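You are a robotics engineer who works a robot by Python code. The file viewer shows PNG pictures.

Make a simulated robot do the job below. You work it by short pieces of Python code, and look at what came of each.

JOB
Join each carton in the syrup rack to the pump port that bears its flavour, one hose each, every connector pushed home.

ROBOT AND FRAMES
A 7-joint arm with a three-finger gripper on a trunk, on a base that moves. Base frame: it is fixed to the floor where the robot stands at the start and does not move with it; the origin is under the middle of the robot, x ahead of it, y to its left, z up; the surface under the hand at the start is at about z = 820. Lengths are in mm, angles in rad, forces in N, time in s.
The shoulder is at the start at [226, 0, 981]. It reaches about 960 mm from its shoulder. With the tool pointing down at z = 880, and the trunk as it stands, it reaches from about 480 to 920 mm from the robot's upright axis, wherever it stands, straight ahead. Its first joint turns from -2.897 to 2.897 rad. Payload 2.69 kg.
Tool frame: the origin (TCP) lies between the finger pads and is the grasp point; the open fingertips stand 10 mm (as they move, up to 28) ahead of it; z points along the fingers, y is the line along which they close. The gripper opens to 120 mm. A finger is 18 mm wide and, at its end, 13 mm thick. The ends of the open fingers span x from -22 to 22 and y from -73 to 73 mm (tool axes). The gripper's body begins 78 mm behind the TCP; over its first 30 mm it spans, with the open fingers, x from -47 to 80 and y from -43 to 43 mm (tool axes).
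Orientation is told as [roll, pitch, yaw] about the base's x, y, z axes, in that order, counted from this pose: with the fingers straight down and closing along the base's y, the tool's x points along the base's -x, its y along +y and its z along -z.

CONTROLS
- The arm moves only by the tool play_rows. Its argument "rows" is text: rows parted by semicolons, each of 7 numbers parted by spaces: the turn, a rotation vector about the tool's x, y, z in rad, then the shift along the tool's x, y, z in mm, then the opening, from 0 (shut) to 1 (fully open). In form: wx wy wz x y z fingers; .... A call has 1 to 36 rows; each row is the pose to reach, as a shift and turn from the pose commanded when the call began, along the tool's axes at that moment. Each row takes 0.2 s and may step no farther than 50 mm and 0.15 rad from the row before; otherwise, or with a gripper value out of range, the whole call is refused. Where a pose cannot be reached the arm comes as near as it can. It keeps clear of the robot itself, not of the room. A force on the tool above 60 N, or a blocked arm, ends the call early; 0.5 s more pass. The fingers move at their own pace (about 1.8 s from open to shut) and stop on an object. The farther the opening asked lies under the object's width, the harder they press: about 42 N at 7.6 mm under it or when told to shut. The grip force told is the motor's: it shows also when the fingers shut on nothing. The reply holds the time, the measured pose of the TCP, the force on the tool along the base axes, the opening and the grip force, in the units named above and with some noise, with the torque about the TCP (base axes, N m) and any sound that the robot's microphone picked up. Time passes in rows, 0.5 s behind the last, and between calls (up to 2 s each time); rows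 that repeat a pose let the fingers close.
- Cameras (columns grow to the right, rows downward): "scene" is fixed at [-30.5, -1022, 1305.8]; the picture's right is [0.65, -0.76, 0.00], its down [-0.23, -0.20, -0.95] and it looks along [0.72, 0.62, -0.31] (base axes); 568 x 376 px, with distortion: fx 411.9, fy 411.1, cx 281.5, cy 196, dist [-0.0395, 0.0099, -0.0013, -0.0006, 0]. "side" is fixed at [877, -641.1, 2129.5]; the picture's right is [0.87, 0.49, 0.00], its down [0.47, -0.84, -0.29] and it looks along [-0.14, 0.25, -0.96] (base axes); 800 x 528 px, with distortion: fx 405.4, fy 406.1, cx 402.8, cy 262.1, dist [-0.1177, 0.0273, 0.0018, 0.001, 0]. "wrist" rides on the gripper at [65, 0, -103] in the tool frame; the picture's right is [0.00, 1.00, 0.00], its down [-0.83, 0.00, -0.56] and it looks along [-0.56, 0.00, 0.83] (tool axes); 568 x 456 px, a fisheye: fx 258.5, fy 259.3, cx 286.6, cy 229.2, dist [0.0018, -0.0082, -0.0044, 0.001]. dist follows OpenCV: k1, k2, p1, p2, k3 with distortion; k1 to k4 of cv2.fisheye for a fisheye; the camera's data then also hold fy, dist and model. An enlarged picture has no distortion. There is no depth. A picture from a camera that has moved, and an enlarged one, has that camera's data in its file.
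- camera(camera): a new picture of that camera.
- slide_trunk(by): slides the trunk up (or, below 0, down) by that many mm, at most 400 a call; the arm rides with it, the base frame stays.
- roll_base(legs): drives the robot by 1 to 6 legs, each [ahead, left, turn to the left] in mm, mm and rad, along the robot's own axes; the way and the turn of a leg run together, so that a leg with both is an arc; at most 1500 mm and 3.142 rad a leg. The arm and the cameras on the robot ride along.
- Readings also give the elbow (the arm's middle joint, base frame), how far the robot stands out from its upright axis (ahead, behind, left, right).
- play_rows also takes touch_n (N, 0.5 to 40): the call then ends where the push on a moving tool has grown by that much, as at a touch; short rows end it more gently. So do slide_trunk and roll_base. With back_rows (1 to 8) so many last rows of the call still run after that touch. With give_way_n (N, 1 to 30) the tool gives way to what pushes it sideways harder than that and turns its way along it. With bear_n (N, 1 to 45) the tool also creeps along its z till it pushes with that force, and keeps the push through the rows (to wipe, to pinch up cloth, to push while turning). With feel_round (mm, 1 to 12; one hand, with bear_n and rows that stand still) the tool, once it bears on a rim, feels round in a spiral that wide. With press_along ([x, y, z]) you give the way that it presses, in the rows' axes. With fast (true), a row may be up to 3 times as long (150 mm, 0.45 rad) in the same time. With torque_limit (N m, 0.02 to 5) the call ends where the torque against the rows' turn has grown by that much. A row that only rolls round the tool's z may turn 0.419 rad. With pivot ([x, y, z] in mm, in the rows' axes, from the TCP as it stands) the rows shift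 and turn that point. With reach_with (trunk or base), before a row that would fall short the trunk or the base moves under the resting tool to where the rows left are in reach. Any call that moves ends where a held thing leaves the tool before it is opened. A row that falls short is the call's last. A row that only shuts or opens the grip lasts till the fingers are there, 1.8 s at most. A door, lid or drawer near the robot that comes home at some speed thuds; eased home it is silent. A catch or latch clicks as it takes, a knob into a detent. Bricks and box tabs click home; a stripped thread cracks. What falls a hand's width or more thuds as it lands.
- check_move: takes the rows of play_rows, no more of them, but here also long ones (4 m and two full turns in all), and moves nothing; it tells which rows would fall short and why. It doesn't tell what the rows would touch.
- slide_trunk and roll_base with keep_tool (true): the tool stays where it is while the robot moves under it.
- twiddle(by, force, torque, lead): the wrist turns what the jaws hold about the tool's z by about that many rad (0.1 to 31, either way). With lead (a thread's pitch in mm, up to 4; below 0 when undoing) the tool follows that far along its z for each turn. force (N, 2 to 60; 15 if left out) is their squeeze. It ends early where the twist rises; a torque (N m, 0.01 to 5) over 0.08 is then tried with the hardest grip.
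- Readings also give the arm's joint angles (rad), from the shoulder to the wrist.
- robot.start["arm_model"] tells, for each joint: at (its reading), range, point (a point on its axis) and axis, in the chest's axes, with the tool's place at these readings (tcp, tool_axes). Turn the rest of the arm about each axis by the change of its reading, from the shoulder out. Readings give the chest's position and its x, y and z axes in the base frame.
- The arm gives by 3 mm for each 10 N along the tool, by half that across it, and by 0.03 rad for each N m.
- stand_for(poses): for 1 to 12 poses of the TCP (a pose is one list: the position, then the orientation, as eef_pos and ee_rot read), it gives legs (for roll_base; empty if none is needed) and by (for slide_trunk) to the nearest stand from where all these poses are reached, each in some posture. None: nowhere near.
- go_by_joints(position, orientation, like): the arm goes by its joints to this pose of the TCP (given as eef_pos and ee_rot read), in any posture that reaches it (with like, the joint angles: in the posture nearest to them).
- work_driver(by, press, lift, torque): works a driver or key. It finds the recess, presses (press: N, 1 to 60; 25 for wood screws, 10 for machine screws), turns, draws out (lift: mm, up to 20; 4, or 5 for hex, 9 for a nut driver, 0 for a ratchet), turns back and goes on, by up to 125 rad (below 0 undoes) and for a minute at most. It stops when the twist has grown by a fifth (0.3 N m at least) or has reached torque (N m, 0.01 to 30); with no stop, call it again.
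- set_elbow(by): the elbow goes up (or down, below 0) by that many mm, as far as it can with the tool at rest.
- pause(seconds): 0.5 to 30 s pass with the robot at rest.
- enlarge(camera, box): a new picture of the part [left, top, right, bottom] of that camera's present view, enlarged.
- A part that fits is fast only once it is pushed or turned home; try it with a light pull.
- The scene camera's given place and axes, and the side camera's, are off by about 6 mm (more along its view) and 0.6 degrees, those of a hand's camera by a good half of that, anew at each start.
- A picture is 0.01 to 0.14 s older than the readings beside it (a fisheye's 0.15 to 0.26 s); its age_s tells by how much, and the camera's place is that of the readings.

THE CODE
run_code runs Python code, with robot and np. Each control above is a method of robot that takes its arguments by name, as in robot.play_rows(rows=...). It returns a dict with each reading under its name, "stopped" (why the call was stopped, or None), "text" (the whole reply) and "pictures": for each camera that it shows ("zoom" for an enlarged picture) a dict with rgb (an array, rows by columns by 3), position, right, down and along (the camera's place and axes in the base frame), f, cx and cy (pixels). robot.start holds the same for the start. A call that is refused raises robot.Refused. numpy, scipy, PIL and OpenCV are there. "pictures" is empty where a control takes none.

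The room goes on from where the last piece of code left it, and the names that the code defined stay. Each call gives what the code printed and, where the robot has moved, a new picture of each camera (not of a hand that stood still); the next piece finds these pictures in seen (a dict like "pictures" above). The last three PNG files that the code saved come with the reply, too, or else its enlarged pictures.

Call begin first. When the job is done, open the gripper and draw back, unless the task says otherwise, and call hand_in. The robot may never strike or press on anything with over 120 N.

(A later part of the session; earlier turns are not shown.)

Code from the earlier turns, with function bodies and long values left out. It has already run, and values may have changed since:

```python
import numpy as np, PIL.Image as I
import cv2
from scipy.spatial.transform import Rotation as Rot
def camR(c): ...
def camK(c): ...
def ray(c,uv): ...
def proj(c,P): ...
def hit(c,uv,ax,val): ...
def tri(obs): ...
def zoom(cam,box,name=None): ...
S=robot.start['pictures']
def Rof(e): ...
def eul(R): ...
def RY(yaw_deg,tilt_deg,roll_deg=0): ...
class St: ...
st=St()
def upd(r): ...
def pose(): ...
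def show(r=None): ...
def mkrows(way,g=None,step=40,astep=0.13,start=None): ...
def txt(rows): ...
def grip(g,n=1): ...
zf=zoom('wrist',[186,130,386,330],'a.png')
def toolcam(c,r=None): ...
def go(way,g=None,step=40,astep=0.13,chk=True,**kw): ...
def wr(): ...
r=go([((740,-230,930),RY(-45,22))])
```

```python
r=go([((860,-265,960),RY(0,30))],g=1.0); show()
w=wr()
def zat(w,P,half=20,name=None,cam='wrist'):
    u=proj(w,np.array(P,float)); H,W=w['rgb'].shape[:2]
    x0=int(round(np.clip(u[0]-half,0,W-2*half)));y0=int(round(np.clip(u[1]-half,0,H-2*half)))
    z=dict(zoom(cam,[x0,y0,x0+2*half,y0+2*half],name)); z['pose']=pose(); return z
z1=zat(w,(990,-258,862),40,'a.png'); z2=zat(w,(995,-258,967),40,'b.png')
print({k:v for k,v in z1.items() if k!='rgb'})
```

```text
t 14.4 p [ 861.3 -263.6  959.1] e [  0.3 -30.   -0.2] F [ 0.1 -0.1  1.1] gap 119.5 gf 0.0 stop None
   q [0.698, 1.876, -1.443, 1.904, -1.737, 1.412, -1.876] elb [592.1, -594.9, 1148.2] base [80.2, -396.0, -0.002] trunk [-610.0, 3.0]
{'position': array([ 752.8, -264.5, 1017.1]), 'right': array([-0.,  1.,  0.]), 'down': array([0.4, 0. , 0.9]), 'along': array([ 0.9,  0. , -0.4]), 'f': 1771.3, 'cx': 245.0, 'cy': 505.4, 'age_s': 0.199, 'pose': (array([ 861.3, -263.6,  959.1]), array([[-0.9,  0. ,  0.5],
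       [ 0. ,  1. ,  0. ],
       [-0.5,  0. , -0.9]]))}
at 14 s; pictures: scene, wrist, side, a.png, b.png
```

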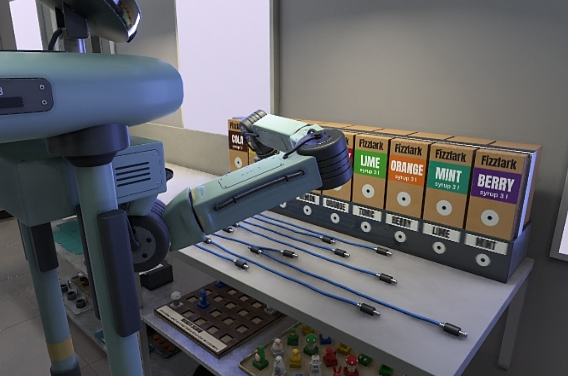

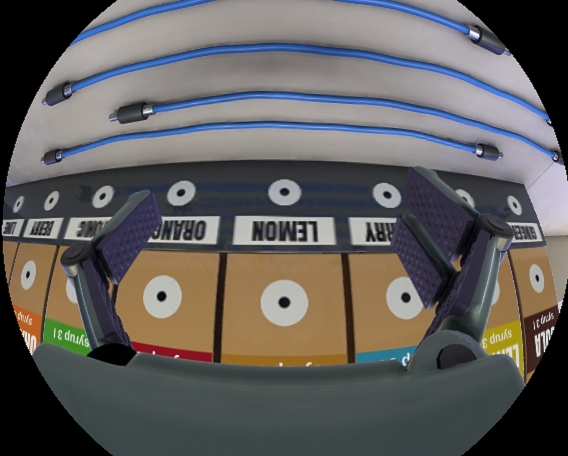

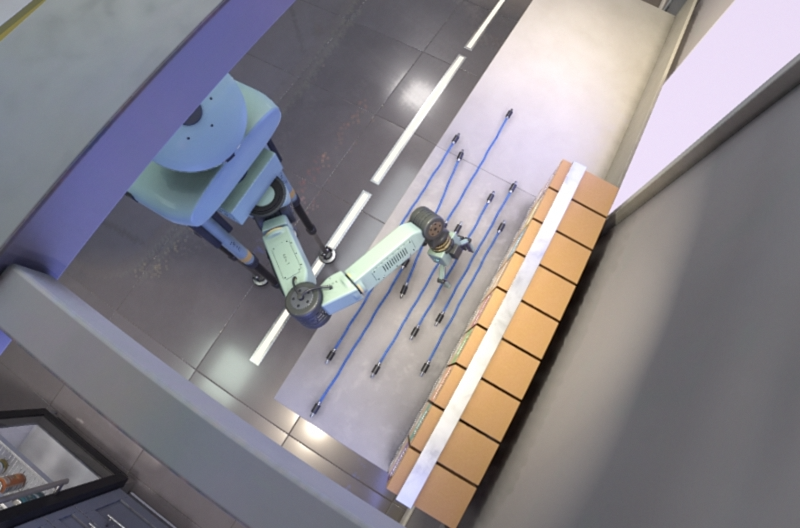

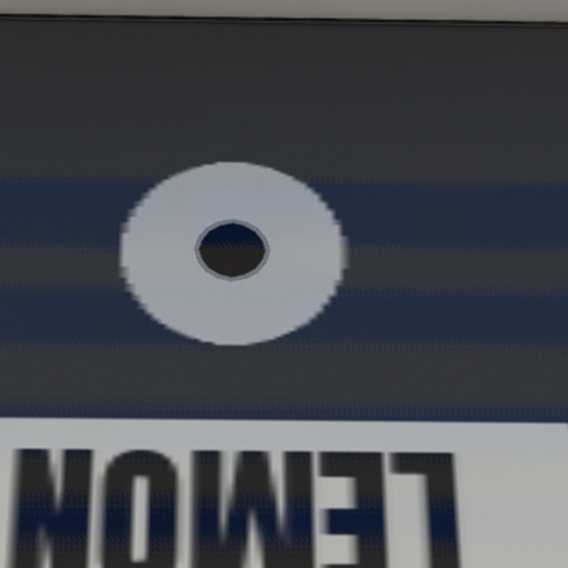

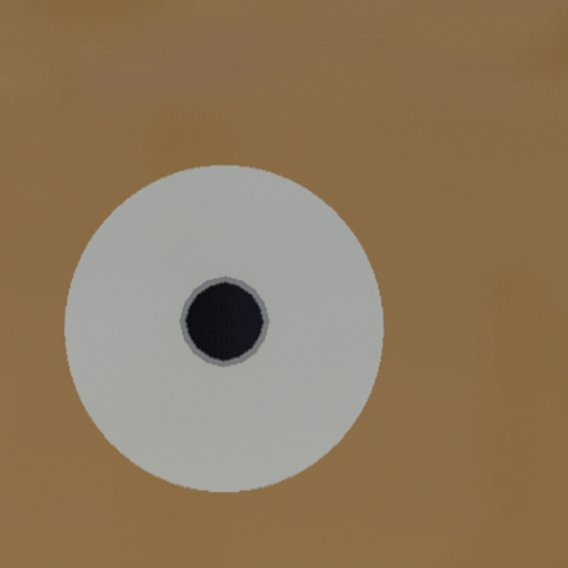

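```python
from scipy import ndimage as ndi
def holes(z,rpx):
    # dark round blobs inside a light grey ring; returns centres
    im=z['rgb'].astype(float); g=cv2.GaussianBlur(im.mean(2),(0,0),1.0); out=[]
    for th in (70,90,55):
        lab,n=ndi.label(g<th)
        for i,s in enumerate(ndi.find_objects(lab)):
            m=lab==i+1; a=m.sum()
            if a<0.35*np.pi*rpx**2 or a>1.8*np.pi*rpx**2: continue
            if s[0].start==0 or s[1].start==0 or s[0].stop==g.shape[0] or s[1].stop==g.shape[1]: continue
            cn=max(cv2.findContours(m.astype(np.uint8),cv2.RETR_EXTERNAL,cv2.CHAIN_APPROX_NONE)[0],key=len)
            if len(cn)<10: continue
            (cx,cy),(A,B),an=cv2.fitEllipse(cn)
            if abs(a/(np.pi*(A+1)*(B+1)/4)-1)>0.06: continue
            d=ndi.distance_transform_edt(~m); ring=(d>0.35*min(A,B)/2)&(d<0.9*min(A,B)/2)
            px=im[ring]
            if np.percentile(px.mean(1),3)<85 or np.percentile(px.max(1)-px.min(1),97)>45 or px.mean(1).std()>14: continue
            yy,xx=np.nonzero(m); out.append((xx.mean(),yy.mean(),a))
        if out: break
    return out
SOCK={}
for i in range(9):
    SOCK['p%d'%i]=np.array([990,55-107*i,862.]); SOCK['c%d'%i]=np.array([995,55-107*i,967.])
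def findhole(w,P,half=22,tol=25,name=None):
    u=proj(w,P)
    if not(np.hypot(u[0]-286,u[1]-229)<245 and 25<u[1]<345): return None
    z=zat(w,P,half,name); dist=np.linalg.norm(P-z['position'])
    hs=holes(z,5.2*z['f']/dist)
    if not hs: return None
    up=proj(z,P); h=min(hs,key=lambda h:np.hypot(h[0]-up[0],h[1]-up[1]))
    if np.linalg.norm(np.cross(P-z['position'],ray(z,h[:2])))>tol: return None
    zz={k:v for k,v in z.items() if k!='rgb'}
    return zz,np.array(h[:2])
OBS=[]
def observe(keys,tag):
    w=wr(); got=[]
    for k in keys:
        o=findhole(w,SOCK[k],half=30)
        if o: OBS.append((k,tag,o[0],o[1])); got.append(k)
    print(tag,got)
def still(n=3): return upd(robot.play_rows(rows=txt([[0,0,0,0,0,0,st.g]]*n)))
keys=[a+str(i) for a in 'pc' for i in range(1,8)]
still(); observe(keys,0)
views=[((900,-300,930),RY(0,25)),((880,-370,1020),RY(0,40)),((860,-420,950),RY(30,25)),((860,-330,950),RY(-30,30)),((850,-400,980),RY(0,35,20)),((850,-480,980),RY(0,35,-20)),((800,-450,1000),RY(0,45)),((905,-480,930),RY(0,22))]
for i,v in enumerate(views):
    go([v]); still(); observe(keys,i+1)
show()
I.fromarray(wr()['rgb']).save('a.png')
```

```text
0 ['p2', 'p3', 'p4', 'c2', 'c3', 'c4']
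1 ['p1', 'p3', 'p4', 'c3', 'c4']
2 ['p1', 'p2', 'p3', 'p4', 'p5', 'c4']
3 ['p2', 'p3', 'p4', 'p5', 'c2', 'c3', 'c4']
4 ['p4', 'p5', 'c4', 'c7']
5 ['p1', 'p2', 'p3', 'p4', 'p5', 'c3', 'c4', 'c5']
6 ['p5', 'c5']
7 ['p2', 'p3', 'p4', 'p5', 'p6', 'c4', 'c5']
8 ['p2', 'p5', 'c5']
t 32.1 p [ 905.2 -480.   930.5] e [  0.5 -22.1   0.2] F [-0.9 -0.3  0. ] gap 119.5 gf 0.1 stop None
   q [1.021, 1.728, -1.412, 1.693, -1.635, 1.403, -2.447] elb [519.8, -681.3, 1092.4] base [80.2, -396.0, -0.002] trunk [-610.0, 3.0]
at 32 s; pictures: scene, wrist, side, a.png
```

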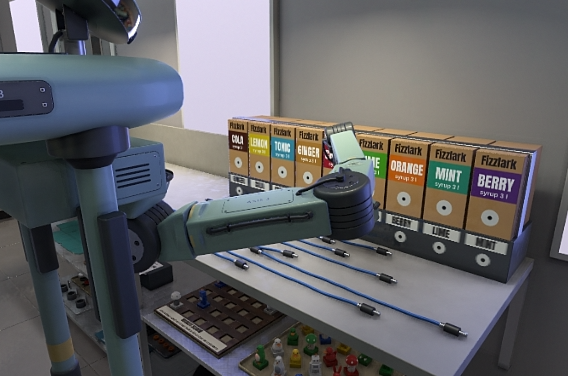

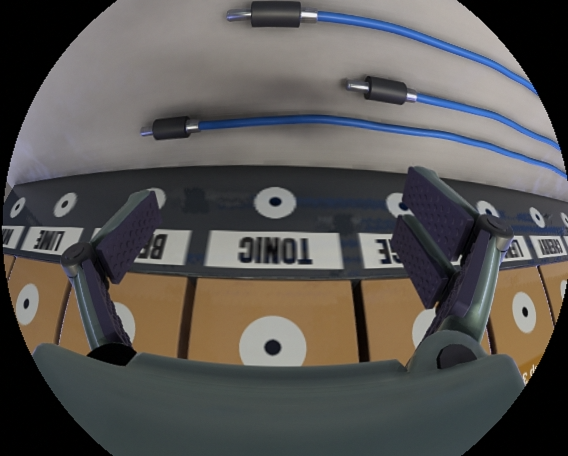

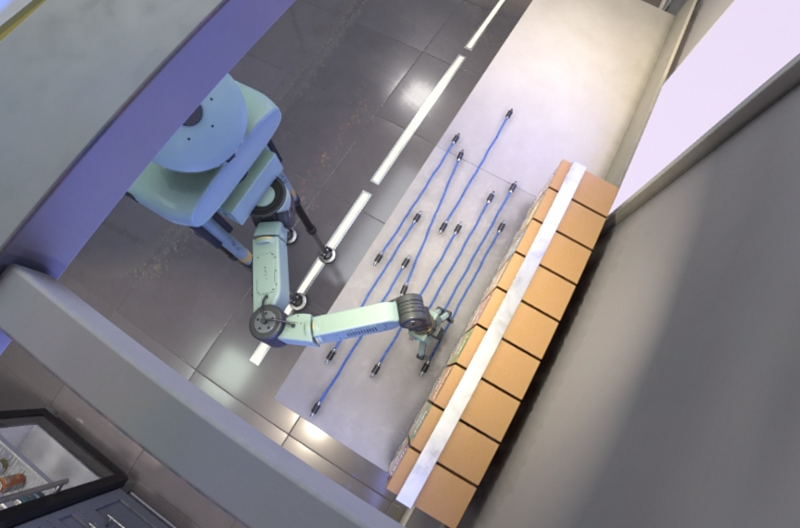

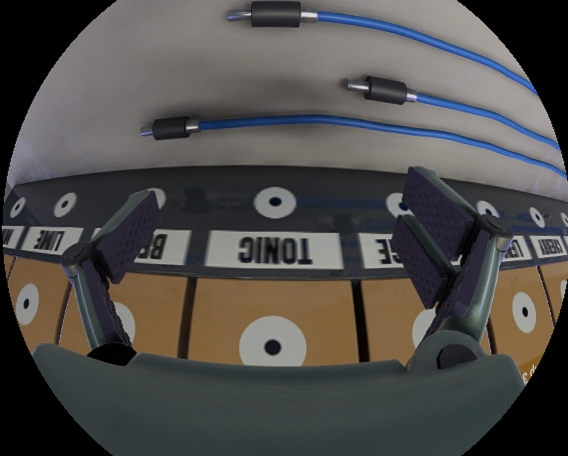

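```python
from scipy.optimize import least_squares
from collections import Counter
CAL=np.zeros(6)
def corr(c,cal=None):
    cal=CAL if cal is None else cal
    R=c['pose'][1]; d=dict(c)
    dR=R@Rot.from_rotvec(cal[:3]).as_matrix()@R.T
    d['position']=np.array(c['position'])+R@cal[3:]
    for k in('right','down','along'): d[k]=dR@c[k]
    return d
def fit(OBS):
    cnt=Counter(o[0] for o in OBS); ks=sorted(k for k in cnt if cnt[k]>=2)
    ob=[o for o in OBS if o[0] in ks]
    def res(x):
        out=[]
        for k,t,c,u in ob:
            cc=corr(c,x[:6]); P=x[6+3*ks.index(k):9+3*ks.index(k)]
            out+=list((proj(cc,P)-u)/cc['f']*250)
        return np.r_[out,x[:3]/0.006*0.2,x[3:6]/3*0.2]
    x0=np.r_[np.zeros(6),np.concatenate([SOCK[k] for k in ks])]
    s=least_squares(res,x0,x_scale=np.r_[[0.003]*3,[1]*(len(x0)-3)],loss='soft_l1',f_scale=0.4)
    rr=res(s.x)[:-6].reshape(-1,2)
    cov=np.linalg.inv(s.jac.T@s.jac)*np.mean(rr**2)
    return s.x,ks,ob,rr,np.sqrt(np.diag(cov))
x,ks,ob,rr,sd=fit(OBS)
print(np.degrees(x[:3]).round(2).tolist(),x[3:6].round(2).tolist(),'sd',np.degrees(sd[:3]).round(2).tolist(),sd[3:6].round(2).tolist(),'rms',rr.std())
for i,k in enumerate(ks): print(k,x[6+3*i:9+3*i],sd[6+3*i:9+3*i])
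for o,r_ in zip(ob,rr): print(o[0],o[1],r_.round(2).tolist(),end='; ')
```

```text
[-0.27, 0.11, -0.12] [-9.64, 4.54, 4.26] sd [0.15, 0.18, 0.18] [1.15, 1.26, 1.07] rms 0.6229263166626802
c2 [ 979.7 -152.6  979.5] [1.8 1.3 1.6]
c3 [ 977.2 -261.6  980. ] [1.9 1.2 1.3]
c4 [ 974.6 -371.8  979.4] [0.7 1.1 1.3]
c5 [ 970.8 -482.   979.7] [4.2 1.2 1.8]
p1 [980.3 -46.4 873.3] [5.2 7.3 4.3]
p2 [ 980.8 -152.1  870.3] [1.5 1.4 1.4]
p3 [ 977.7 -261.5  869.9] [1.2 1.2 1.7]
p4 [ 974.9 -371.5  869.3] [0.9 1.1 1.5]
p5 [ 971.8 -481.6  869.1] [1.1 1.  1.6]
p2 0 [0.08, 0.84]; p3 0 [0.23, 0.8]; p4 0 [0.08, 0.68]; c2 0 [0.0, 0.38]; c3 0 [0.54, 1.5]; c4 0 [0.02, 1.2]; p1 1 [-0.24, 0.18]; p3 1 [-0.59, -0.05]; p4 1 [-0.44, -0.18]; c3 1 [-0.31, 0.06]; c4 1 [-0.41, -0.4]; p1 2 [2.34, -0.12]; p2 2 [0.76, 0.1]; p3 2 [0.92, -0.09]; p4 2 [0.62, -0.22]; p5 2 [0.19, -0.2]; c4 2 [0.55, 0.12]; p2 3 [-0.28, -0.38]; p3 3 [0.05, -0.22]; p4 3 [0.0, -0.27]; p5 3 [-0.1, -0.14]; c2 3 [0.03, -1.15]; c3 3 [0.46, -0.19]; c4 3 [0.06, -0.44]; p4 4 [0.55, 0.81]; p5 4 [0.17, 0.51]; c4 4 [0.41, 1.38]; p1 5 [-0.48, 0.09]; p2 5 [-1.31, -0.01]; p3 5 [-0.72, -0.04]; p4 5 [-0.36, -0.08]; p5 5 [0.18, 0.03]; c3 5 [-0.6, -0.56]; c4 5 [-0.52, -0.77]; c5 5 [0.1, -0.14]; p5 6 [-1.19, 0.77]; c5 6 [-1.82, 1.23]; p2 7 [-0.35, 0.22]; p3 7 [0.1, 0.08]; p4 7 [0.06, -0.04]; p5 7 [-0.2, -0.01]; c4 7 [0.0, 0.17]; c5 7 [-0.3, 0.67]; p2 8 [0.13, -1.19]; p5 8 [0.23, -1.28]; c5 8 [0.22, -0.63];
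at 32 s; pictures: none, as the robot has not moved
```

```python
def fit2(OBS,sp=0.5,sr=0.002,lens=True):
    cnt=Counter(o[0] for o in OBS); ks=sorted(k for k in cnt if cnt[k]>=2)
    ob=[o for o in OBS if o[0] in ks]; ts=sorted(set(o[1] for o in ob)); n=8+3*len(ks)
    def res(x):
        out=[]
        for k,t,c,u in ob:
            e=x[n+6*ts.index(t):n+6*ts.index(t)+6]
            cc=corr(c,x[:6]+e); P=x[8+3*ks.index(k):11+3*ks.index(k)]
            q=camR(cc)@(P-cc['position']); q/=np.linalg.norm(q)
            d=camR(cc)@ray(cc,u); th=np.arccos(d[2]); th2=th*(1+x[6]+x[7]*th**2)
            d=np.r_[d[:2]/np.sin(th)*np.sin(th2),np.cos(th2)]
            out+=list((q-d)[:2]*250/0.15)
        E=x[n:].reshape(-1,6)
        return np.r_[out,x[:3]/0.006,x[3:6]/6,x[6:8]/(0.02 if lens else 1e-6),(E[:,:3]/sr).ravel(),(E[:,3:]/sp).ravel()]
    x0=np.r_[np.zeros(8),np.concatenate([SOCK[k] for k in ks]),np.zeros(6*len(ts))]
    s=least_squares(res,x0,x_scale='jac')
    rr=res(s.x)[:2*len(ob)].reshape(-1,2)*0.15
    sd=np.sqrt(np.diag(np.linalg.inv(s.jac.T@s.jac)))
    x=s.x
    print('rot',np.degrees(x[:3]).round(2).tolist(),'t',x[3:6].round(2).tolist(),'lens',x[6:8].round(4).tolist(),'sd',np.degrees(sd[:3]).round(2).tolist(),sd[3:8].round(3).tolist(),'rms',rr.std().round(3),'cost',round(s.cost,1))
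    for i,k in enumerate(ks): print(' ',k,x[8+3*i:11+3*i],sd[8+3*i:11+3*i])
    for t,e in zip(ts,x[n:].reshape(-1,6)): print('  view',t,(e[:3]*1000),e[3:])
    return x,ks
x,ks=fit2(OBS,lens=False); x,ks=fit2(OBS,lens=True)
for t in range(9):
    c=[o[2] for o in OBS if o[1]==t]
    print(t,[ (c_['pose'][1].T@(c_['position']-c_['pose'][0])).round(1).tolist() for c_ in c[:3]], [(c_['pose'][1].T@c_['along']).round(4).tolist() for c_ in c[:2]])
```

```text
rot [-0.17, 0.23, -0.15] t [-9.37, 3.16, 5.37] lens [-0.0, -0.0] sd [0.13, 0.14, 0.14] [0.926, 0.82, 1.052, 0.0, 0.0] rms 0.03 cost 13.8
  c2 [ 980.7 -153.6  978. ] [1.3 1.1 1.3]
  c3 [ 977.6 -263.4  978. ] [0.9 0.8 1.3]
  c4 [ 974.4 -373.4  977.9] [0.8 0.8 1.2]
  c5 [ 971.4 -483.3  977.7] [1.7 0.8 1.3]
  p1 [983.5 -44.4 868.5] [2.3 3.2 2.1]
  p2 [ 980.6 -153.8  868.4] [1.2 1.1 1.4]
  p3 [ 977.7 -263.4  868.1] [1.  0.8 1.3]
  p4 [ 974.6 -373.3  868. ] [0.8 0.8 1.3]
  p5 [ 971.5 -483.1  868. ] [1.  0.8 1.3]
  view 0 [ 0.2 -0.9 -0.2] [-0.1  0.1 -0.5]
  view 1 [1.  0.5 0.5] [ 0.  -0.4  0.4]
  view 2 [-1.3  0.8 -0.4] [ 0.2  0.3 -0.4]
  view 3 [-0.3  1.4 -0.5] [ 0.4  0.1 -0. ]
  view 4 [-1.5 -2.1  0.4] [-0.5  0.3 -0.4]
  view 5 [ 1.4  0.1 -0. ] [-0.3 -0.5  0.9]
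  view 6 [ 0.4 -1.2  1.1] [-0.3 -0.3  0. ]
  view 7 [-0.   0.  -0.7] [ 0.1  0.1 -0.4]
  view 8 [-0.2  1.9 -0.5] [0.5 0.3 0.4]
rot [-0.17, 0.22, -0.15] t [-9.41, 3.15, 5.71] lens [0.0013, -0.0012] sd [0.13, 0.14, 0.14] [0.929, 0.821, 1.444, 0.004, 0.003] rms 0.029 cost 13.7
  c2 [ 980.7 -153.5  977.8] [1.3 1.1 1.4]
  c3 [ 977.6 -263.4  977.8] [0.9 0.8 1.3]
  c4 [ 974.5 -373.4  977.7] [0.8 0.8 1.3]
  c5 [ 971.5 -483.3  977.6] [1.7 0.8 1.4]
  p1 [983.5 -44.4 868.3] [2.4 3.2 2.2]
  p2 [ 980.6 -153.7  868.1] [1.3 1.1 1.5]
  p3 [ 977.7 -263.4  867.9] [1.  0.9 1.4]
  p4 [ 974.6 -373.3  867.8] [0.8 0.8 1.4]
  p5 [ 971.5 -483.1  867.8] [1.  0.8 1.4]
  view 0 [ 0.1 -1.  -0.2] [-0.1  0.1 -0.5]
  view 1 [0.9 0.5 0.6] [ 0.  -0.4  0.4]
  view 2 [-1.3  0.8 -0.4] [ 0.2  0.3 -0.4]
  view 3 [-0.2  1.4 -0.4] [0.4 0.1 0. ]
  view 4 [-1.5 -2.1  0.3] [-0.5  0.3 -0.4]
  view 5 [1.6 0.  0.1] [-0.3 -0.5  0.9]
  view 6 [ 0.4 -1.2  1.1] [-0.3 -0.2  0.1]
  view 7 [-0.1  0.  -0.7] [ 0.1  0.1 -0.4]
  view 8 [-0.3  1.9 -0.6] [0.5 0.2 0.3]
0 [[64.6, -0.3, -103.8], [64.6, -0.3, -103.8], [64.6, -0.3, -103.8]] [[-0.5557, 0.0018, 0.8314], [-0.5557, 0.0018, 0.8314]]
1 [[64.0, -0.0, -104.2], [64.0, -0.0, -104.2], [64.0, -0.0, -104.2]] [[-0.5555, 0.0038, 0.8315], [-0.5555, 0.0038, 0.8315]]
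2 [[64.5, -1.9, -103.9], [64.5, -1.9, -103.9], [64.5, -1.9, -103.9]] [[-0.5548, 0.0009, 0.832], [-0.5548, 0.0009, 0.832]]
3 [[63.8, -0.6, -104.7], [63.8, -0.6, -104.7], [63.8, -0.6, -104.7]] [[-0.5554, 0.0007, 0.8316], [-0.5554, 0.0007, 0.8316]]
4 [[66.1, -1.5, -103.4], [66.1, -1.5, -103.4], [66.1, -1.5, -103.4]] [[-0.5569, 0.0029, 0.8307], [-0.5569, 0.0029, 0.8307]]
5 [[65.0, 1.1, -105.1], [65.0, 1.1, -105.1], [65.0, 1.1, -105.1]] [[-0.5561, 0.0039, 0.831], [-0.5561, 0.0039, 0.831]]
6 [[65.2, -0.6, -102.6], [65.2, -0.6, -102.6]] [[-0.5556, 0.0013, 0.8314], [-0.5556, 0.0013, 0.8314]]
7 [[65.3, -1.5, -102.5], [65.3, -1.5, -102.5], [65.3, -1.5, -102.5]] [[-0.557, 0.0049, 0.8306], [-0.557, 0.0049, 0.8306]]
8 [[65.1, -0.1, -103.6], [65.1, -0.1, -103.6], [65.1, -0.1, -103.6]] [[-0.5574, 0.0033, 0.8301], [-0.5574, 0.0033, 0.8301]]
at 32 s; pictures: none, as the robot has not moved
```

```python
NOMp=np.array([65,0,-103.]); a_=np.arctan2(0.5565,0.8308)
NOMR=np.array([[0,1,0],[-np.cos(a_),0,-np.sin(a_)],[-np.sin(a_),0,np.cos(a_)]])
def frompose(c):
    p,R=c['pose']; d=dict(c); d['position']=p+R@NOMp
    for k,v in zip(('right','down','along'),NOMR): d[k]=R@v
    return d
OBS2=[(k,t,frompose(c),u) for k,t,c,u in OBS]
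x,ks,ob,rr,sd=fit(OBS2)
print(np.degrees(x[:3]).round(2).tolist(),x[3:6].round(2).tolist(),'sd',np.degrees(sd[:3]).round(2).tolist(),sd[3:6].round(2).tolist(),'rms',rr.std())
x,ks=fit2(OBS2,lens=False)
for i in range(4):
    r=still(2); c=r['pictures']['wrist']; c2=robot.camera(camera='wrist')['pictures']['wrist']
    print(r['eef_pos'],r['ee_rot'],r['joint angles'],c['position'],c2['position'],c['along'].tolist(),c2['along'].tolist(),r['chest position'],r['robot x, y, heading'])
```

```text
[-0.16, 0.44, -0.79] [-8.03, 1.36, 7.05] sd [0.11, 0.11, 0.1] [0.8, 0.86, 0.51] rms 0.4365343500389146
rot [0.05, 0.46, -0.51] t [-9.51, 3.74, 6.09] lens [0.0, 0.0] sd [0.13, 0.14, 0.14] [0.925, 0.822, 1.054, 0.0, 0.0] rms 0.029 cost 12.5
  c2 [ 980.7 -153.   975.1] [1.3 1.1 1.3]
  c3 [ 977.9 -262.6  975.4] [0.9 0.8 1.3]
  c4 [ 974.9 -372.5  975.7] [0.8 0.8 1.2]
  c5 [ 972.7 -482.5  975.9] [1.7 0.8 1.3]
  p1 [983.9 -43.9 865. ] [2.3 3.2 2.1]
  p2 [ 981.  -153.2  865.2] [1.2 1.1 1.4]
  p3 [ 978.  -262.9  865.5] [1.  0.9 1.3]
  p4 [ 974.9 -372.8  865.8] [0.8 0.8 1.3]
  p5 [ 972.  -482.8  865.9] [1.  0.8 1.3]
  view 0 [ 1.2 -0.4 -1.8] [-0.1  0.1 -0.1]
  view 1 [-0.2 -0.1 -0. ] [-0.5  0.   0.6]
  view 2 [0.6 1.3 0.1] [ 0.4 -0.6 -0.3]
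  view 3 [ 1.  -0.7  0.8] [-0.2 -0.3 -0.4]
  view 4 [-0.1 -0.1  0.5] [-0.  -0.1 -0.1]
  view 5 [-0.5 -0.7 -0.7] [ 0.   0.5 -0. ]
  view 6 [ 0.2 -0.5  0.6] [-0.2 -0.1  0.2]
  view 7 [-1.2  0.7 -0.1] [ 0.2  0.  -0.1]
  view 8 [-0.8  1.3 -0.4] [0.3 0.5 0.3]
Traceback (most recent call last):
  File "code16", line 13, in <module>
    r=still(2); c=r['pictures']['wrist']; c2=robot.camera(camera='wrist')['pictures']['wrist']
                  ~~~~~~~~~~~~~^^^^^^^^^
KeyError: 'wrist'
at 33 s; pictures: scene, wrist, side
```

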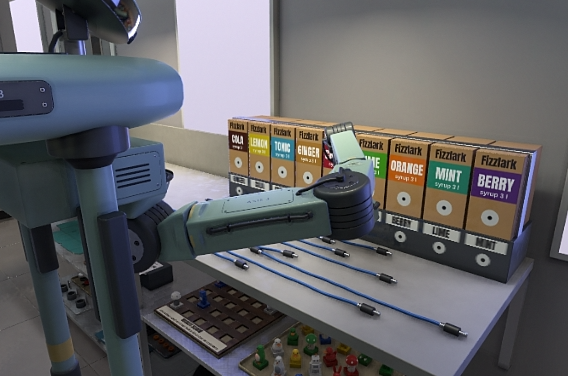

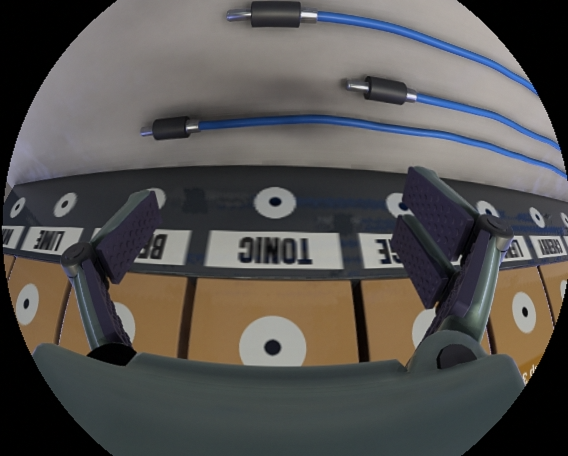

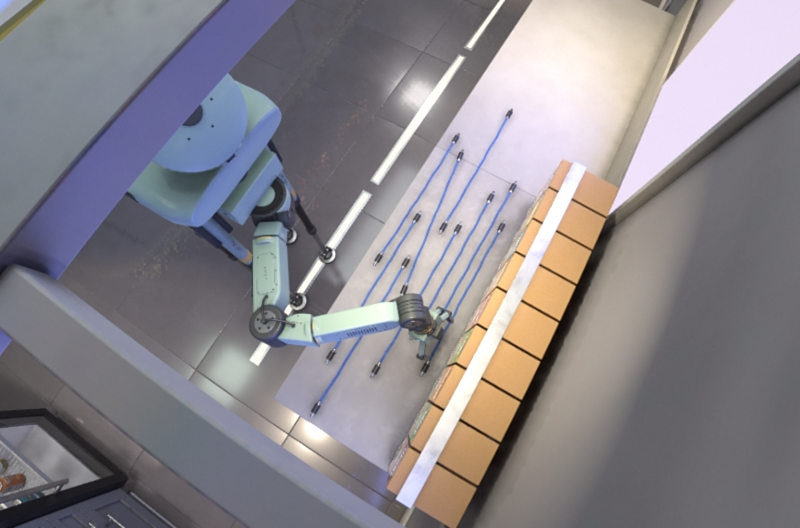

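```python
for i in range(4):
    r=still(2); c2=robot.camera(camera='wrist'); t=c2['text']; c2=c2['pictures']['wrist']
    print(r['eef_pos'],r['ee_rot'],r['joint angles'],c2['position'],c2['along'].tolist(),r['chest position'],r['robot x, y, heading'],r.get('mean force'))
print(t)
print(NOMR.round(4).tolist())
```

```text
[905.2, -480.0, 930.5] [0.008, -0.385, 0.003] [1.021, 1.728, -1.412, 1.693, -1.635, 1.403, -2.447] [ 805.9 -481.2 1002.1] [0.8283, 0.0126, -0.5601] [207.2, -398.6, 1031.5] [80.2, -396.0, -0.002] [0.29, 0.01, -0.52]
[905.2, -480.0, 930.5] [0.008, -0.385, 0.003] [1.021, 1.728, -1.412, 1.693, -1.635, 1.403, -2.447] [ 805.9 -481.2 1002.1] [0.8283, 0.0125, -0.5601] [207.2, -398.6, 1031.5] [80.2, -396.0, -0.002] [-0.36, 0.29, 0.38]
[905.2, -480.0, 930.5] [0.008, -0.385, 0.003] [1.021, 1.728, -1.412, 1.693, -1.635, 1.403, -2.447] [ 805.9 -481.2 1002.1] [0.8283, 0.0126, -0.5601] [207.2, -398.6, 1031.5] [80.2, -396.0, -0.002] [0.31, 0.09, -0.24]
[905.2, -479.9, 930.5] [0.008, -0.385, 0.003] [1.021, 1.728, -1.412, 1.693, -1.635, 1.403, -2.447] [ 805.9 -481.2 1002.1] [0.8283, 0.0126, -0.5601] [207.2, -398.6, 1031.5] [80.2, -396.0, -0.002] [0.04, -0.02, -0.24]
taken
[[0.0, 1.0, 0.0], [-0.8308, 0.0, -0.5565], [-0.5565, 0.0, 0.8308]]
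at 35 s; pictures: scene, wrist, side
```

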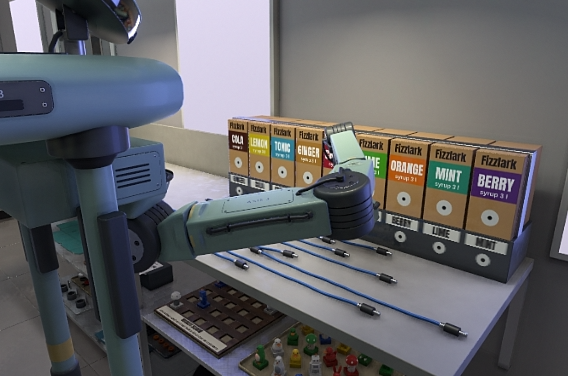

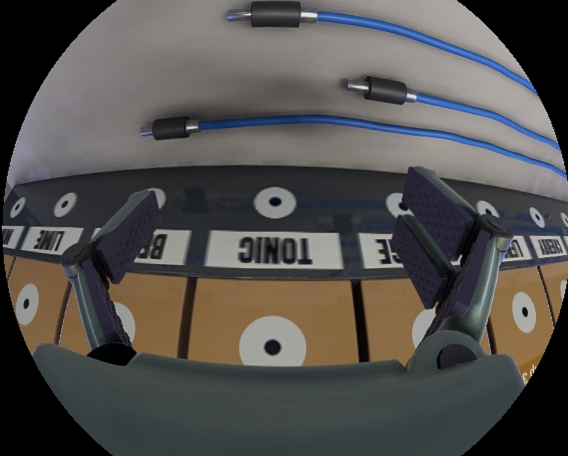

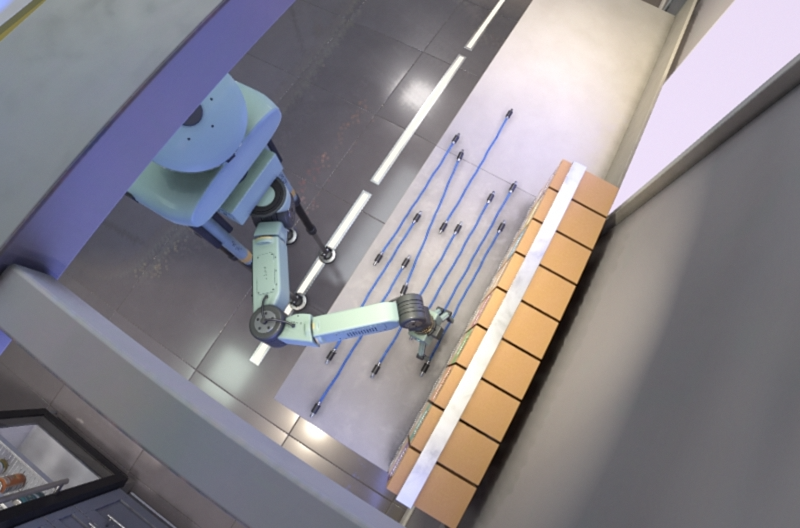

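```python
CAL=np.r_[np.radians([0.05,0.46,-0.51]),[-9.5,3.7,6.1]]
def cc(c): return corr(frompose(c))
def intool(c):
    d=dict(c); d['pose']=(np.zeros(3),np.eye(3)); return cc(d)
tc=intool(zf)
for u,x in [((212,139),9),((218,215),-9),((182,262),9),((182,360),-9),((319,73),22),((316,165),4),((314,200),-4),((313,272),-22),((345,177),22),((340,290),4),((335,420),-22)]:
    print(u,hit(tc,u,0,x))
for i in range(9):
    SOCK['p%d'%i]=np.array([978.0-3.0*(i-3),-262.9-109.9*(i-3),866.]); SOCK['c%d'%i]=SOCK['p%d'%i]+[0,0,110]
print(SOCK)
_zat=zat
def zat(w,P,half=20,name=None):
    u=proj(cc(w),np.array(P,float)); H,W=w['rgb'].shape[:2]
    x0=int(round(np.clip(u[0]-half,0,W-2*half)));y0=int(round(np.clip(u[1]-half,0,H-2*half)))
    z=dict(zoom('wrist',[x0,y0,x0+2*half,y0+2*half],name)); z['pose']=pose(); return cc(z)
w=wr(); print(hit(cc(w),(170,127),2,830),hit(cc(w),(386,90),2,830),hit(cc(w),(276,13),2,830))
zA=zat(w,hit(cc(w),(170,127),2,830),45,'a.png')
go([((895,-545,915),RY(-90,22))],g=45/120); still(); show()
w2=wr(); zB=zat(w2,hit(cc(w),(170,127),2,830),60,'b.png')
```

```text
(212, 139) [  9.  -10.1  22.8]
(218, 215) [ -9.  -10.1  26.2]
(182, 262) [  9.   -9.9 -21.8]
(182, 360) [ -9.  -11.4 -20.7]
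(319, 73) [22.   9.8 21.6]
(316, 165) [ 4.   9.9 22.5]
(314, 200) [-4.   9.8 23.5]
(313, 272) [-22.   10.2  24.6]
(345, 177) [ 22.   11.1 -22.8]
(340, 290) [  4.   11.6 -20.8]
(335, 420) [-22.   12.3 -20. ]
{'p0': array([987. ,  66.8, 866. ]), 'c0': array([987. ,  66.8, 976. ]), 'p1': array([984. , -43.1, 866. ]), 'c1': array([984. , -43.1, 976. ]), 'p2': array([ 981., -153.,  866.]), 'c2': array([ 981., -153.,  976.]), 'p3': array([ 978. , -262.9,  866. ]), 'c3': array([ 978. , -262.9,  976. ]), 'p4': array([ 975. , -372.8,  866. ]), 'c4': array([ 975. , -372.8,  976. ]), 'p5': array([ 972. , -482.7,  866. ]), 'c5': array([ 972. , -482.7,  976. ]), 'p6': array([ 969. , -592.6,  866. ]), 'c6': array([ 969. , -592.6,  976. ]), 'p7': array([ 966. , -702.5,  866. ]), 'c7': array([ 966. , -702.5,  976. ]), 'p8': array([ 963. , -812.4,  866. ]), 'c8': array([ 963. , -812.4,  976. ])}
[ 921.1 -568.1  830. ] [ 888.8 -405.   830. ] [ 839.5 -482.6  830. ]
t 38.4 p [ 894.6 -544.7  915.1] e [  0.1 -22.2 -90.1] F [ 0.  -1.1 -0.4] gap 45.1 gf 0.1 stop None
   q [0.801, 1.838, -1.625, 1.384, -1.627, 1.772, -1.031] elb [570.5, -623.7, 1123.0] base [80.2, -396.0, -0.002] trunk [-610.0, 3.0]
at 38 s; pictures: scene, wrist, side, a.png, b.png
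```

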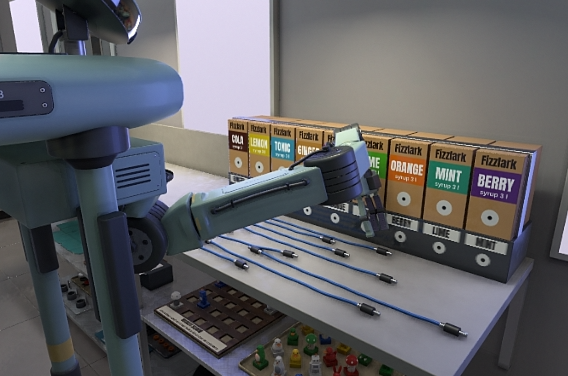

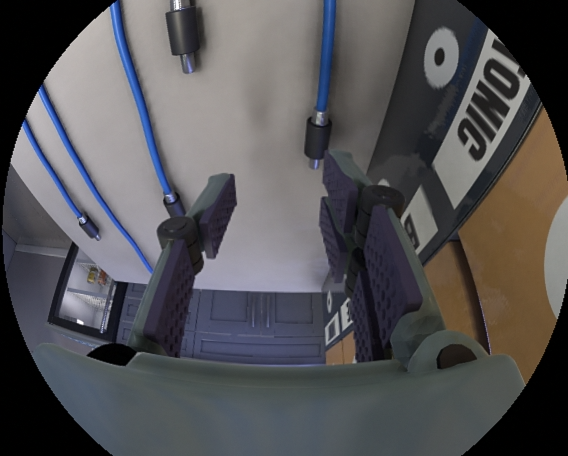

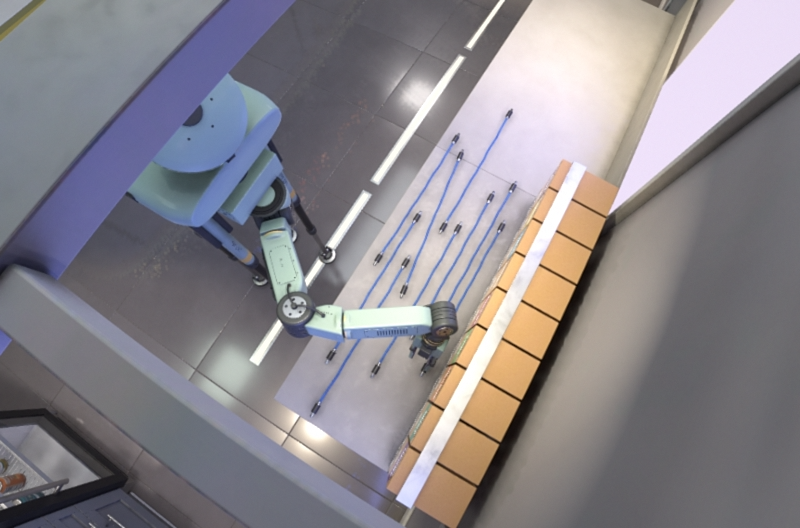

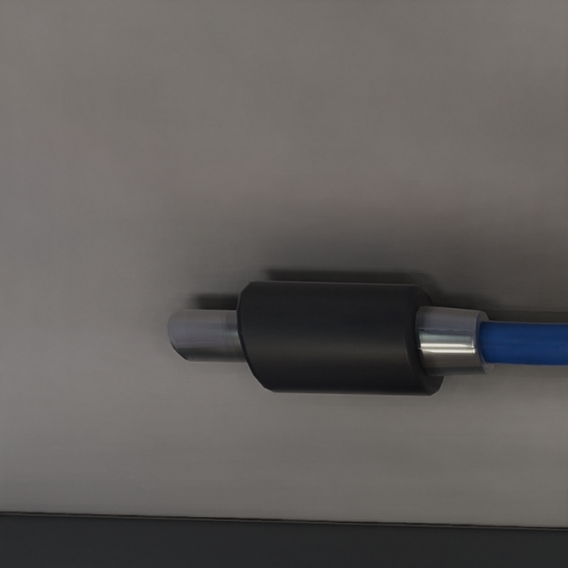

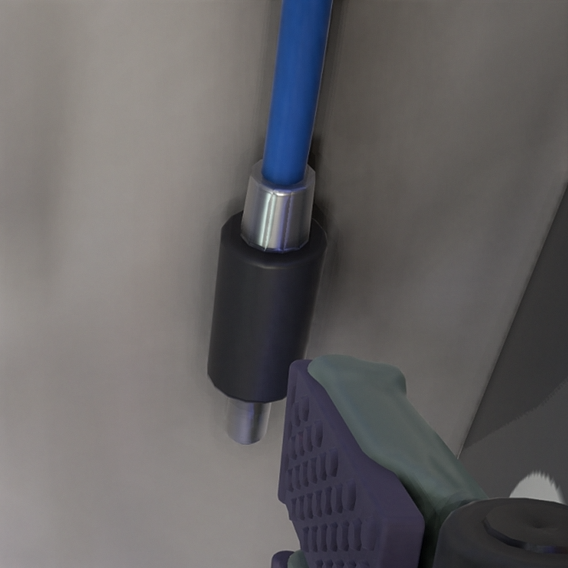

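```python
from PIL import ImageDraw
# connector model: s along axis from the sleeve centre, toward the tip positive
DIM=dict(rs=10.,ls=15.,rt=4.5,lt=30.,rf=5.7,lf=25.)
def frame(a):
    a=a/np.linalg.norm(a); u=np.cross([0,0,1.],a); u/=np.linalg.norm(u); return a,u,np.cross(a,u)
def cyls(D): return [(-D['ls'],D['ls'],D['rs']),(D['ls'],D['lt'],D['rt']),(-D['lf'],-D['ls'],D['rf'])]
def occluded(P,o,C,a,D,hose=True):
    t=np.linspace(0.9,45,60)[None,:,None]; d=(o-P); d/=np.linalg.norm(d,axis=1)[:,None]
    Q=P[:,None,:]+d[:,None,:]*t-C; s=Q@a; r=np.linalg.norm(Q-s[...,None]*a,axis=2); m=np.zeros(len(P),bool)
    for s0,s1,rr in cyls(D)+([(-70,-D['lf'],4.2)] if hose else []): m|=((s>s0+.05)&(s<s1-.05)&(r<rr-0.1)).any(1)
    return m
def outline(c,C,a,D,params=None):
    # returns samples (k, s-fraction, kind, angle)
    a,u,v=frame(a); o=c['position']; out=[]
    for k,(s0,s1,r) in enumerate(cyls(D)):
        w=o-C; wu,wv=w@u,w@v; ph=np.arctan2(wv,wu); dl=np.arccos(r/np.hypot(wu,wv))
        for sg in(1,-1):
            for f in np.linspace(0.12,0.88,14 if k==0 else 7): out.append((k,f,0,ph+sg*dl))
        for f in ((0,1) if k==0 else (1,) if k==1 else (0,)):
            s=s0+(s1-s0)*f; facing=((w@a-s)*(1 if f else -1))>0
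            angs=ph+np.pi+np.linspace(-1,1,15)*(np.pi-dl)*0.85 if facing else ph+np.linspace(-1,1,15)*dl*0.85
            out+=[(k,f,1,t) for t in angs]
    return np.array(out)
def pts3(sm,C,a,D,dt=0):
    a,u,v=frame(a); cy=np.array(cyls(D))[sm[:,0].astype(int)]
    s=cy[:,0]+(cy[:,1]-cy[:,0])*sm[:,1]; an=sm[:,3]+dt*sm[:,2]; s=s+dt*(1-sm[:,2])*5
    r=cy[:,2]-0.5*sm[:,2]*(sm[:,0]<2)
    return C+s[:,None]*a+r[:,None]*(np.cos(an)[:,None]*u+np.sin(an)[:,None]*v)
def edges(c,C,a,D,rng,mask=None):
    sm=outline(c,C,a,D); P=pts3(sm,C,a,D); ok=~occluded(P,c['position'],C,a/np.linalg.norm(a),D)
    uv=proj(c,P); t=proj(c,pts3(sm,C,a,D,0.02))-uv; t/=np.linalg.norm(t,axis=1)[:,None]; n=np.c_[-t[:,1],t[:,0]]
    if 'sm' not in c: c['sm']=cv2.GaussianBlur(np.sqrt(c['rgb'].astype(np.float32)+8),(0,0),1.2)
    im=c['sm']; H,W=im.shape[:2]; px=c['f']/np.linalg.norm(C-c['position'])
    k=np.arange(-int(rng*px)-1,int(rng*px)+2,0.5); acc=0
    for sh in(-3,0,3):
        X=uv[:,None,:]+n[:,None,:]*k[None,:,None]+t[:,None,:]*sh
        acc=acc+cv2.remap(im,X[...,0].astype(np.float32),X[...,1].astype(np.float32),cv2.INTER_LINEAR,borderMode=cv2.BORDER_REPLICATE)/3
    g=np.linalg.norm(np.gradient(acc,axis=1),axis=2)*2
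    j=(g*np.exp(-0.5*(k/(rng*px))**2)).argmax(1); gm=g[np.arange(len(j)),j]
    ok&=(gm>0.12)&(uv[:,0]>3)&(uv[:,0]<W-3)&(uv[:,1]>3)&(uv[:,1]<H-3)
    if mask is not None: ok&=mask(sm,P,uv)
    return sm[ok],(uv+n*k[j][:,None])[ok],n[ok],np.minimum(gm[ok],0.6)/0.6,px
def axis(yaw,pit): return np.array([np.cos(yaw)*np.cos(pit),np.sin(yaw)*np.cos(pit),np.sin(pit)])
def fitconn(cs,x0,sig,shape=False,rngs=(3,2.5,2,1.2,0.8,0.6),mask=None,xp=None):
    ks=list(DIM); x=np.r_[x0,[DIM[k] for k in ks]].astype(float); xp=x.copy() if xp is None else np.r_[xp,x[5:]]
    sg=np.r_[sig,[2 if shape else 1e-4]*6]
    for rng in rngs:
        E=[edges(c,x[:3],axis(*x[3:5]),dict(zip(ks,x[5:])),rng,mask) for c in cs]
        def res(x,pr=True):
            D=dict(zip(ks,x[5:])); o=[]
            for c,(sm,uv,n,w,px) in zip(cs,E):
                e=((proj(c,pts3(sm,x[:3],axis(*x[3:5]),D))-uv)*n).sum(1)/px
                s=max(0.2,rng*0.25); o+=list(np.sign(e)*np.sqrt(np.log1p((e/s)**2))*w*s/0.3) if pr else list(e)
            return np.r_[o,(x-xp)/sg] if pr else np.array(o)
        x=least_squares(res,x,x_scale=np.r_[1,1,1,.03,.03,[1]*6]).x
    e=res(x,False)
    return x,(len(e),float(np.mean(np.abs(e)<0.3)))
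def drawconn(c,x,name=None,extra=()):
    D=dict(zip(DIM,x[5:])) if len(x)>5 else DIM; a=axis(*x[3:5])
    sm=outline(c,x[:3],a,D);P=pts3(sm,x[:3],a,D);ok=~occluded(P,c['position'],x[:3],a,D)
    im=I.fromarray((255*(c['rgb']/255.)**0.7).astype(np.uint8));d=ImageDraw.Draw(im)
    for u in proj(c,P[ok]): d.ellipse([u[0]-1.2,u[1]-1.2,u[0]+1.2,u[1]+1.2],fill=(255,0,0))
    for P in extra:
        u=proj(c,np.array(P)); d.line([u[0]-6,u[1],u[0]+6,u[1]],fill=(0,255,0)); d.line([u[0],u[1]-6,u[0],u[1]+6],fill=(0,255,0))
    if name: im.save(name)
    return im
P,e=tri([(zA,(340,338)),(zB,(267,308))]); print(P,e)
x,q=fitconn([zA,zB],np.r_[P,-np.pi/2,0],[5,5,5,.2,.05],shape=True); print(x.round(2).tolist(),q)
drawconn(zA,x,'a.png');drawconn(zB,x,'b.png')
```

```text
[ 922.2 -567.1  829. ] [np.float64(0.9868982131270775), np.float64(0.9868982131270233)]
[921.9, -566.43, 829.25, -1.53, -0.13, 9.82, 13.49, 5.53, 30.89, 5.32, 24.19] (145, 0.7517241379310344)
at 38 s; pictures: a.png, b.png
```

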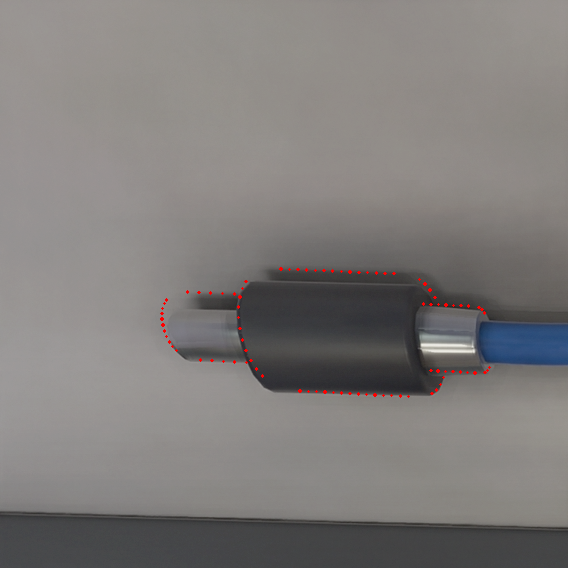

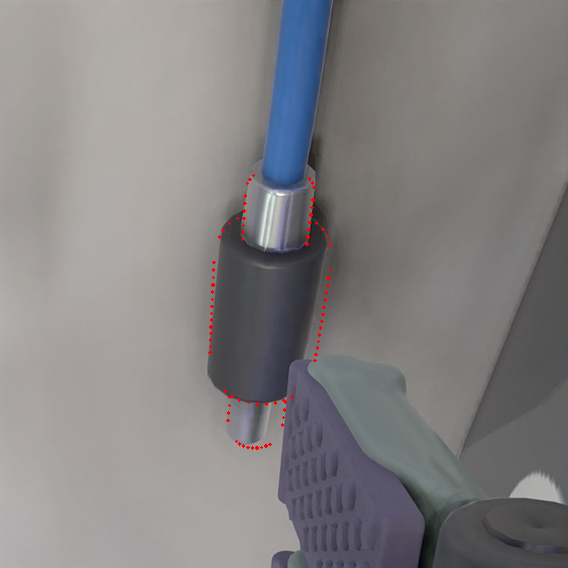

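```python
DIM.update(rs=8.9,ls=14.,rt=4.1,lt=28.5,rf=5.4,lf=24.)
for z,u,nm in((zA,(340,338),'a.png'),(zB,(267,306),'b.png')):
    P=hit(z,u,2,829)
    x,q=fitconn([z],np.r_[P,-np.pi/2,0],[5,5,.01,.2,.001],shape=True,rngs=(1.2,1,0.8,0.6,0.6)); print(x.round(2).tolist(),q)
    drawconn(z,x,nm)
```

```text
[922.93, -567.27, 829.0, -1.58, -0.0, 9.03, 14.08, 4.17, 28.74, 5.43, 22.58] (87, 0.9770114942528736)
[921.06, -565.98, 829.0, -1.59, 0.0, 8.72, 14.36, 3.35, 29.33, 5.45, 24.0] (85, 0.9647058823529412)
at 38 s; pictures: a.png, b.png
```

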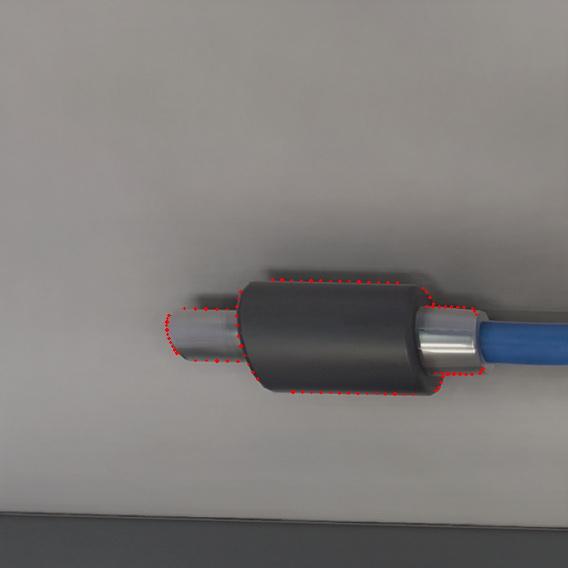

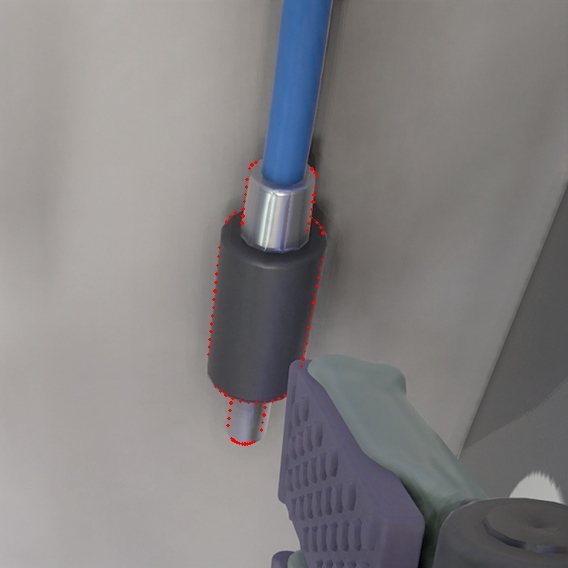

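```python
DIM.update(rs=9.,ls=14.,rt=4.0,lt=28.7,rf=5.5,lf=23.7)
go([((850,-560,930),RY(-90,20)),((850,-750,900),RY(-72,16))],g=18/120); still(); 
go([((850,-750,862),RY(-72,16))]); still(); show()
r=go([((850,-750,845),RY(-72,16))],step=1.5,touch_n=3); print(r['text'])
r=still(4); print(r['mean force']); show()
u=proj(S['scene'],pose()[0]); print(u)
zs=zoom('scene',[int(u[0])-70,int(u[1])-120,int(u[0])+70,int(u[1])+20],'a.png'); zs_pose=pose()
```

```text
t 42.6 p [ 849.  -751.2  860.4] e [ -0.3 -16.  -71.6] F [-0.2 -0.8 -1. ] gap 17.9 gf 0.0 stop None
   q [1.196, 1.733, -1.62, 1.374, -1.679, 1.52, -1.71] elb [469.8, -715.3, 1089.2] base [80.2, -396.0, -0.002] trunk [-610.0, 3.0]
STOPPED stopped in row 9: the force on the tool changed by as much as was asked; the commanded pose now lies on the row's line, as far along as the tool got
t: 44.9
eef_pos: [849.7, -750.3, 853.7]
ee_rot: [0.003, -0.281, -1.254]
force: [0.0, -0.2, 1.7]
torque: [0.01, -0.01, 0.0]
finger_gap: 17.9
grasp_force: 0.0
joint angles: [1.199, 1.723, -1.628, 1.386, -1.691, 1.501, -1.696]
elbow: [468.5, -715.9, 1080.1]
joints allow a turn about the tool's z of: [4.712, -1.222]
trunk travel left (down, up): [-608.0, 5.0]
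robot x, y, heading: [80.2, -396.0, -0.002]
stands out: [810.0, 306.0, 306.0, 385.0]
chest position: [207.2, -398.5, 1031.1]
chest axes: [[1.0, -0.0014, 0.0001], [0.0014, 1.0, 0.0], [-0.0001, 0.0, 1.0]]
stopped in row 9: the force on the tool changed by as much as was asked; the commanded pose now lies on the row's line, as far along as the tool got
[0.04, -0.21, 0.26]
t 45.8 p [ 850.1 -748.4  853. ] e [  0.1 -16.1 -71.8] F [ 0.6 -0.4 -0.2] gap 17.9 gf 0.0 stop None
   q [1.197, 1.724, -1.628, 1.389, -1.691, 1.503, -1.693] elb [468.1, -718.4, 1084.0] base [80.2, -396.0, -0.002] trunk [-608.0, 5.0]
[441.3 270.6]
at 46 s; pictures: scene, wrist, side, a.png
```

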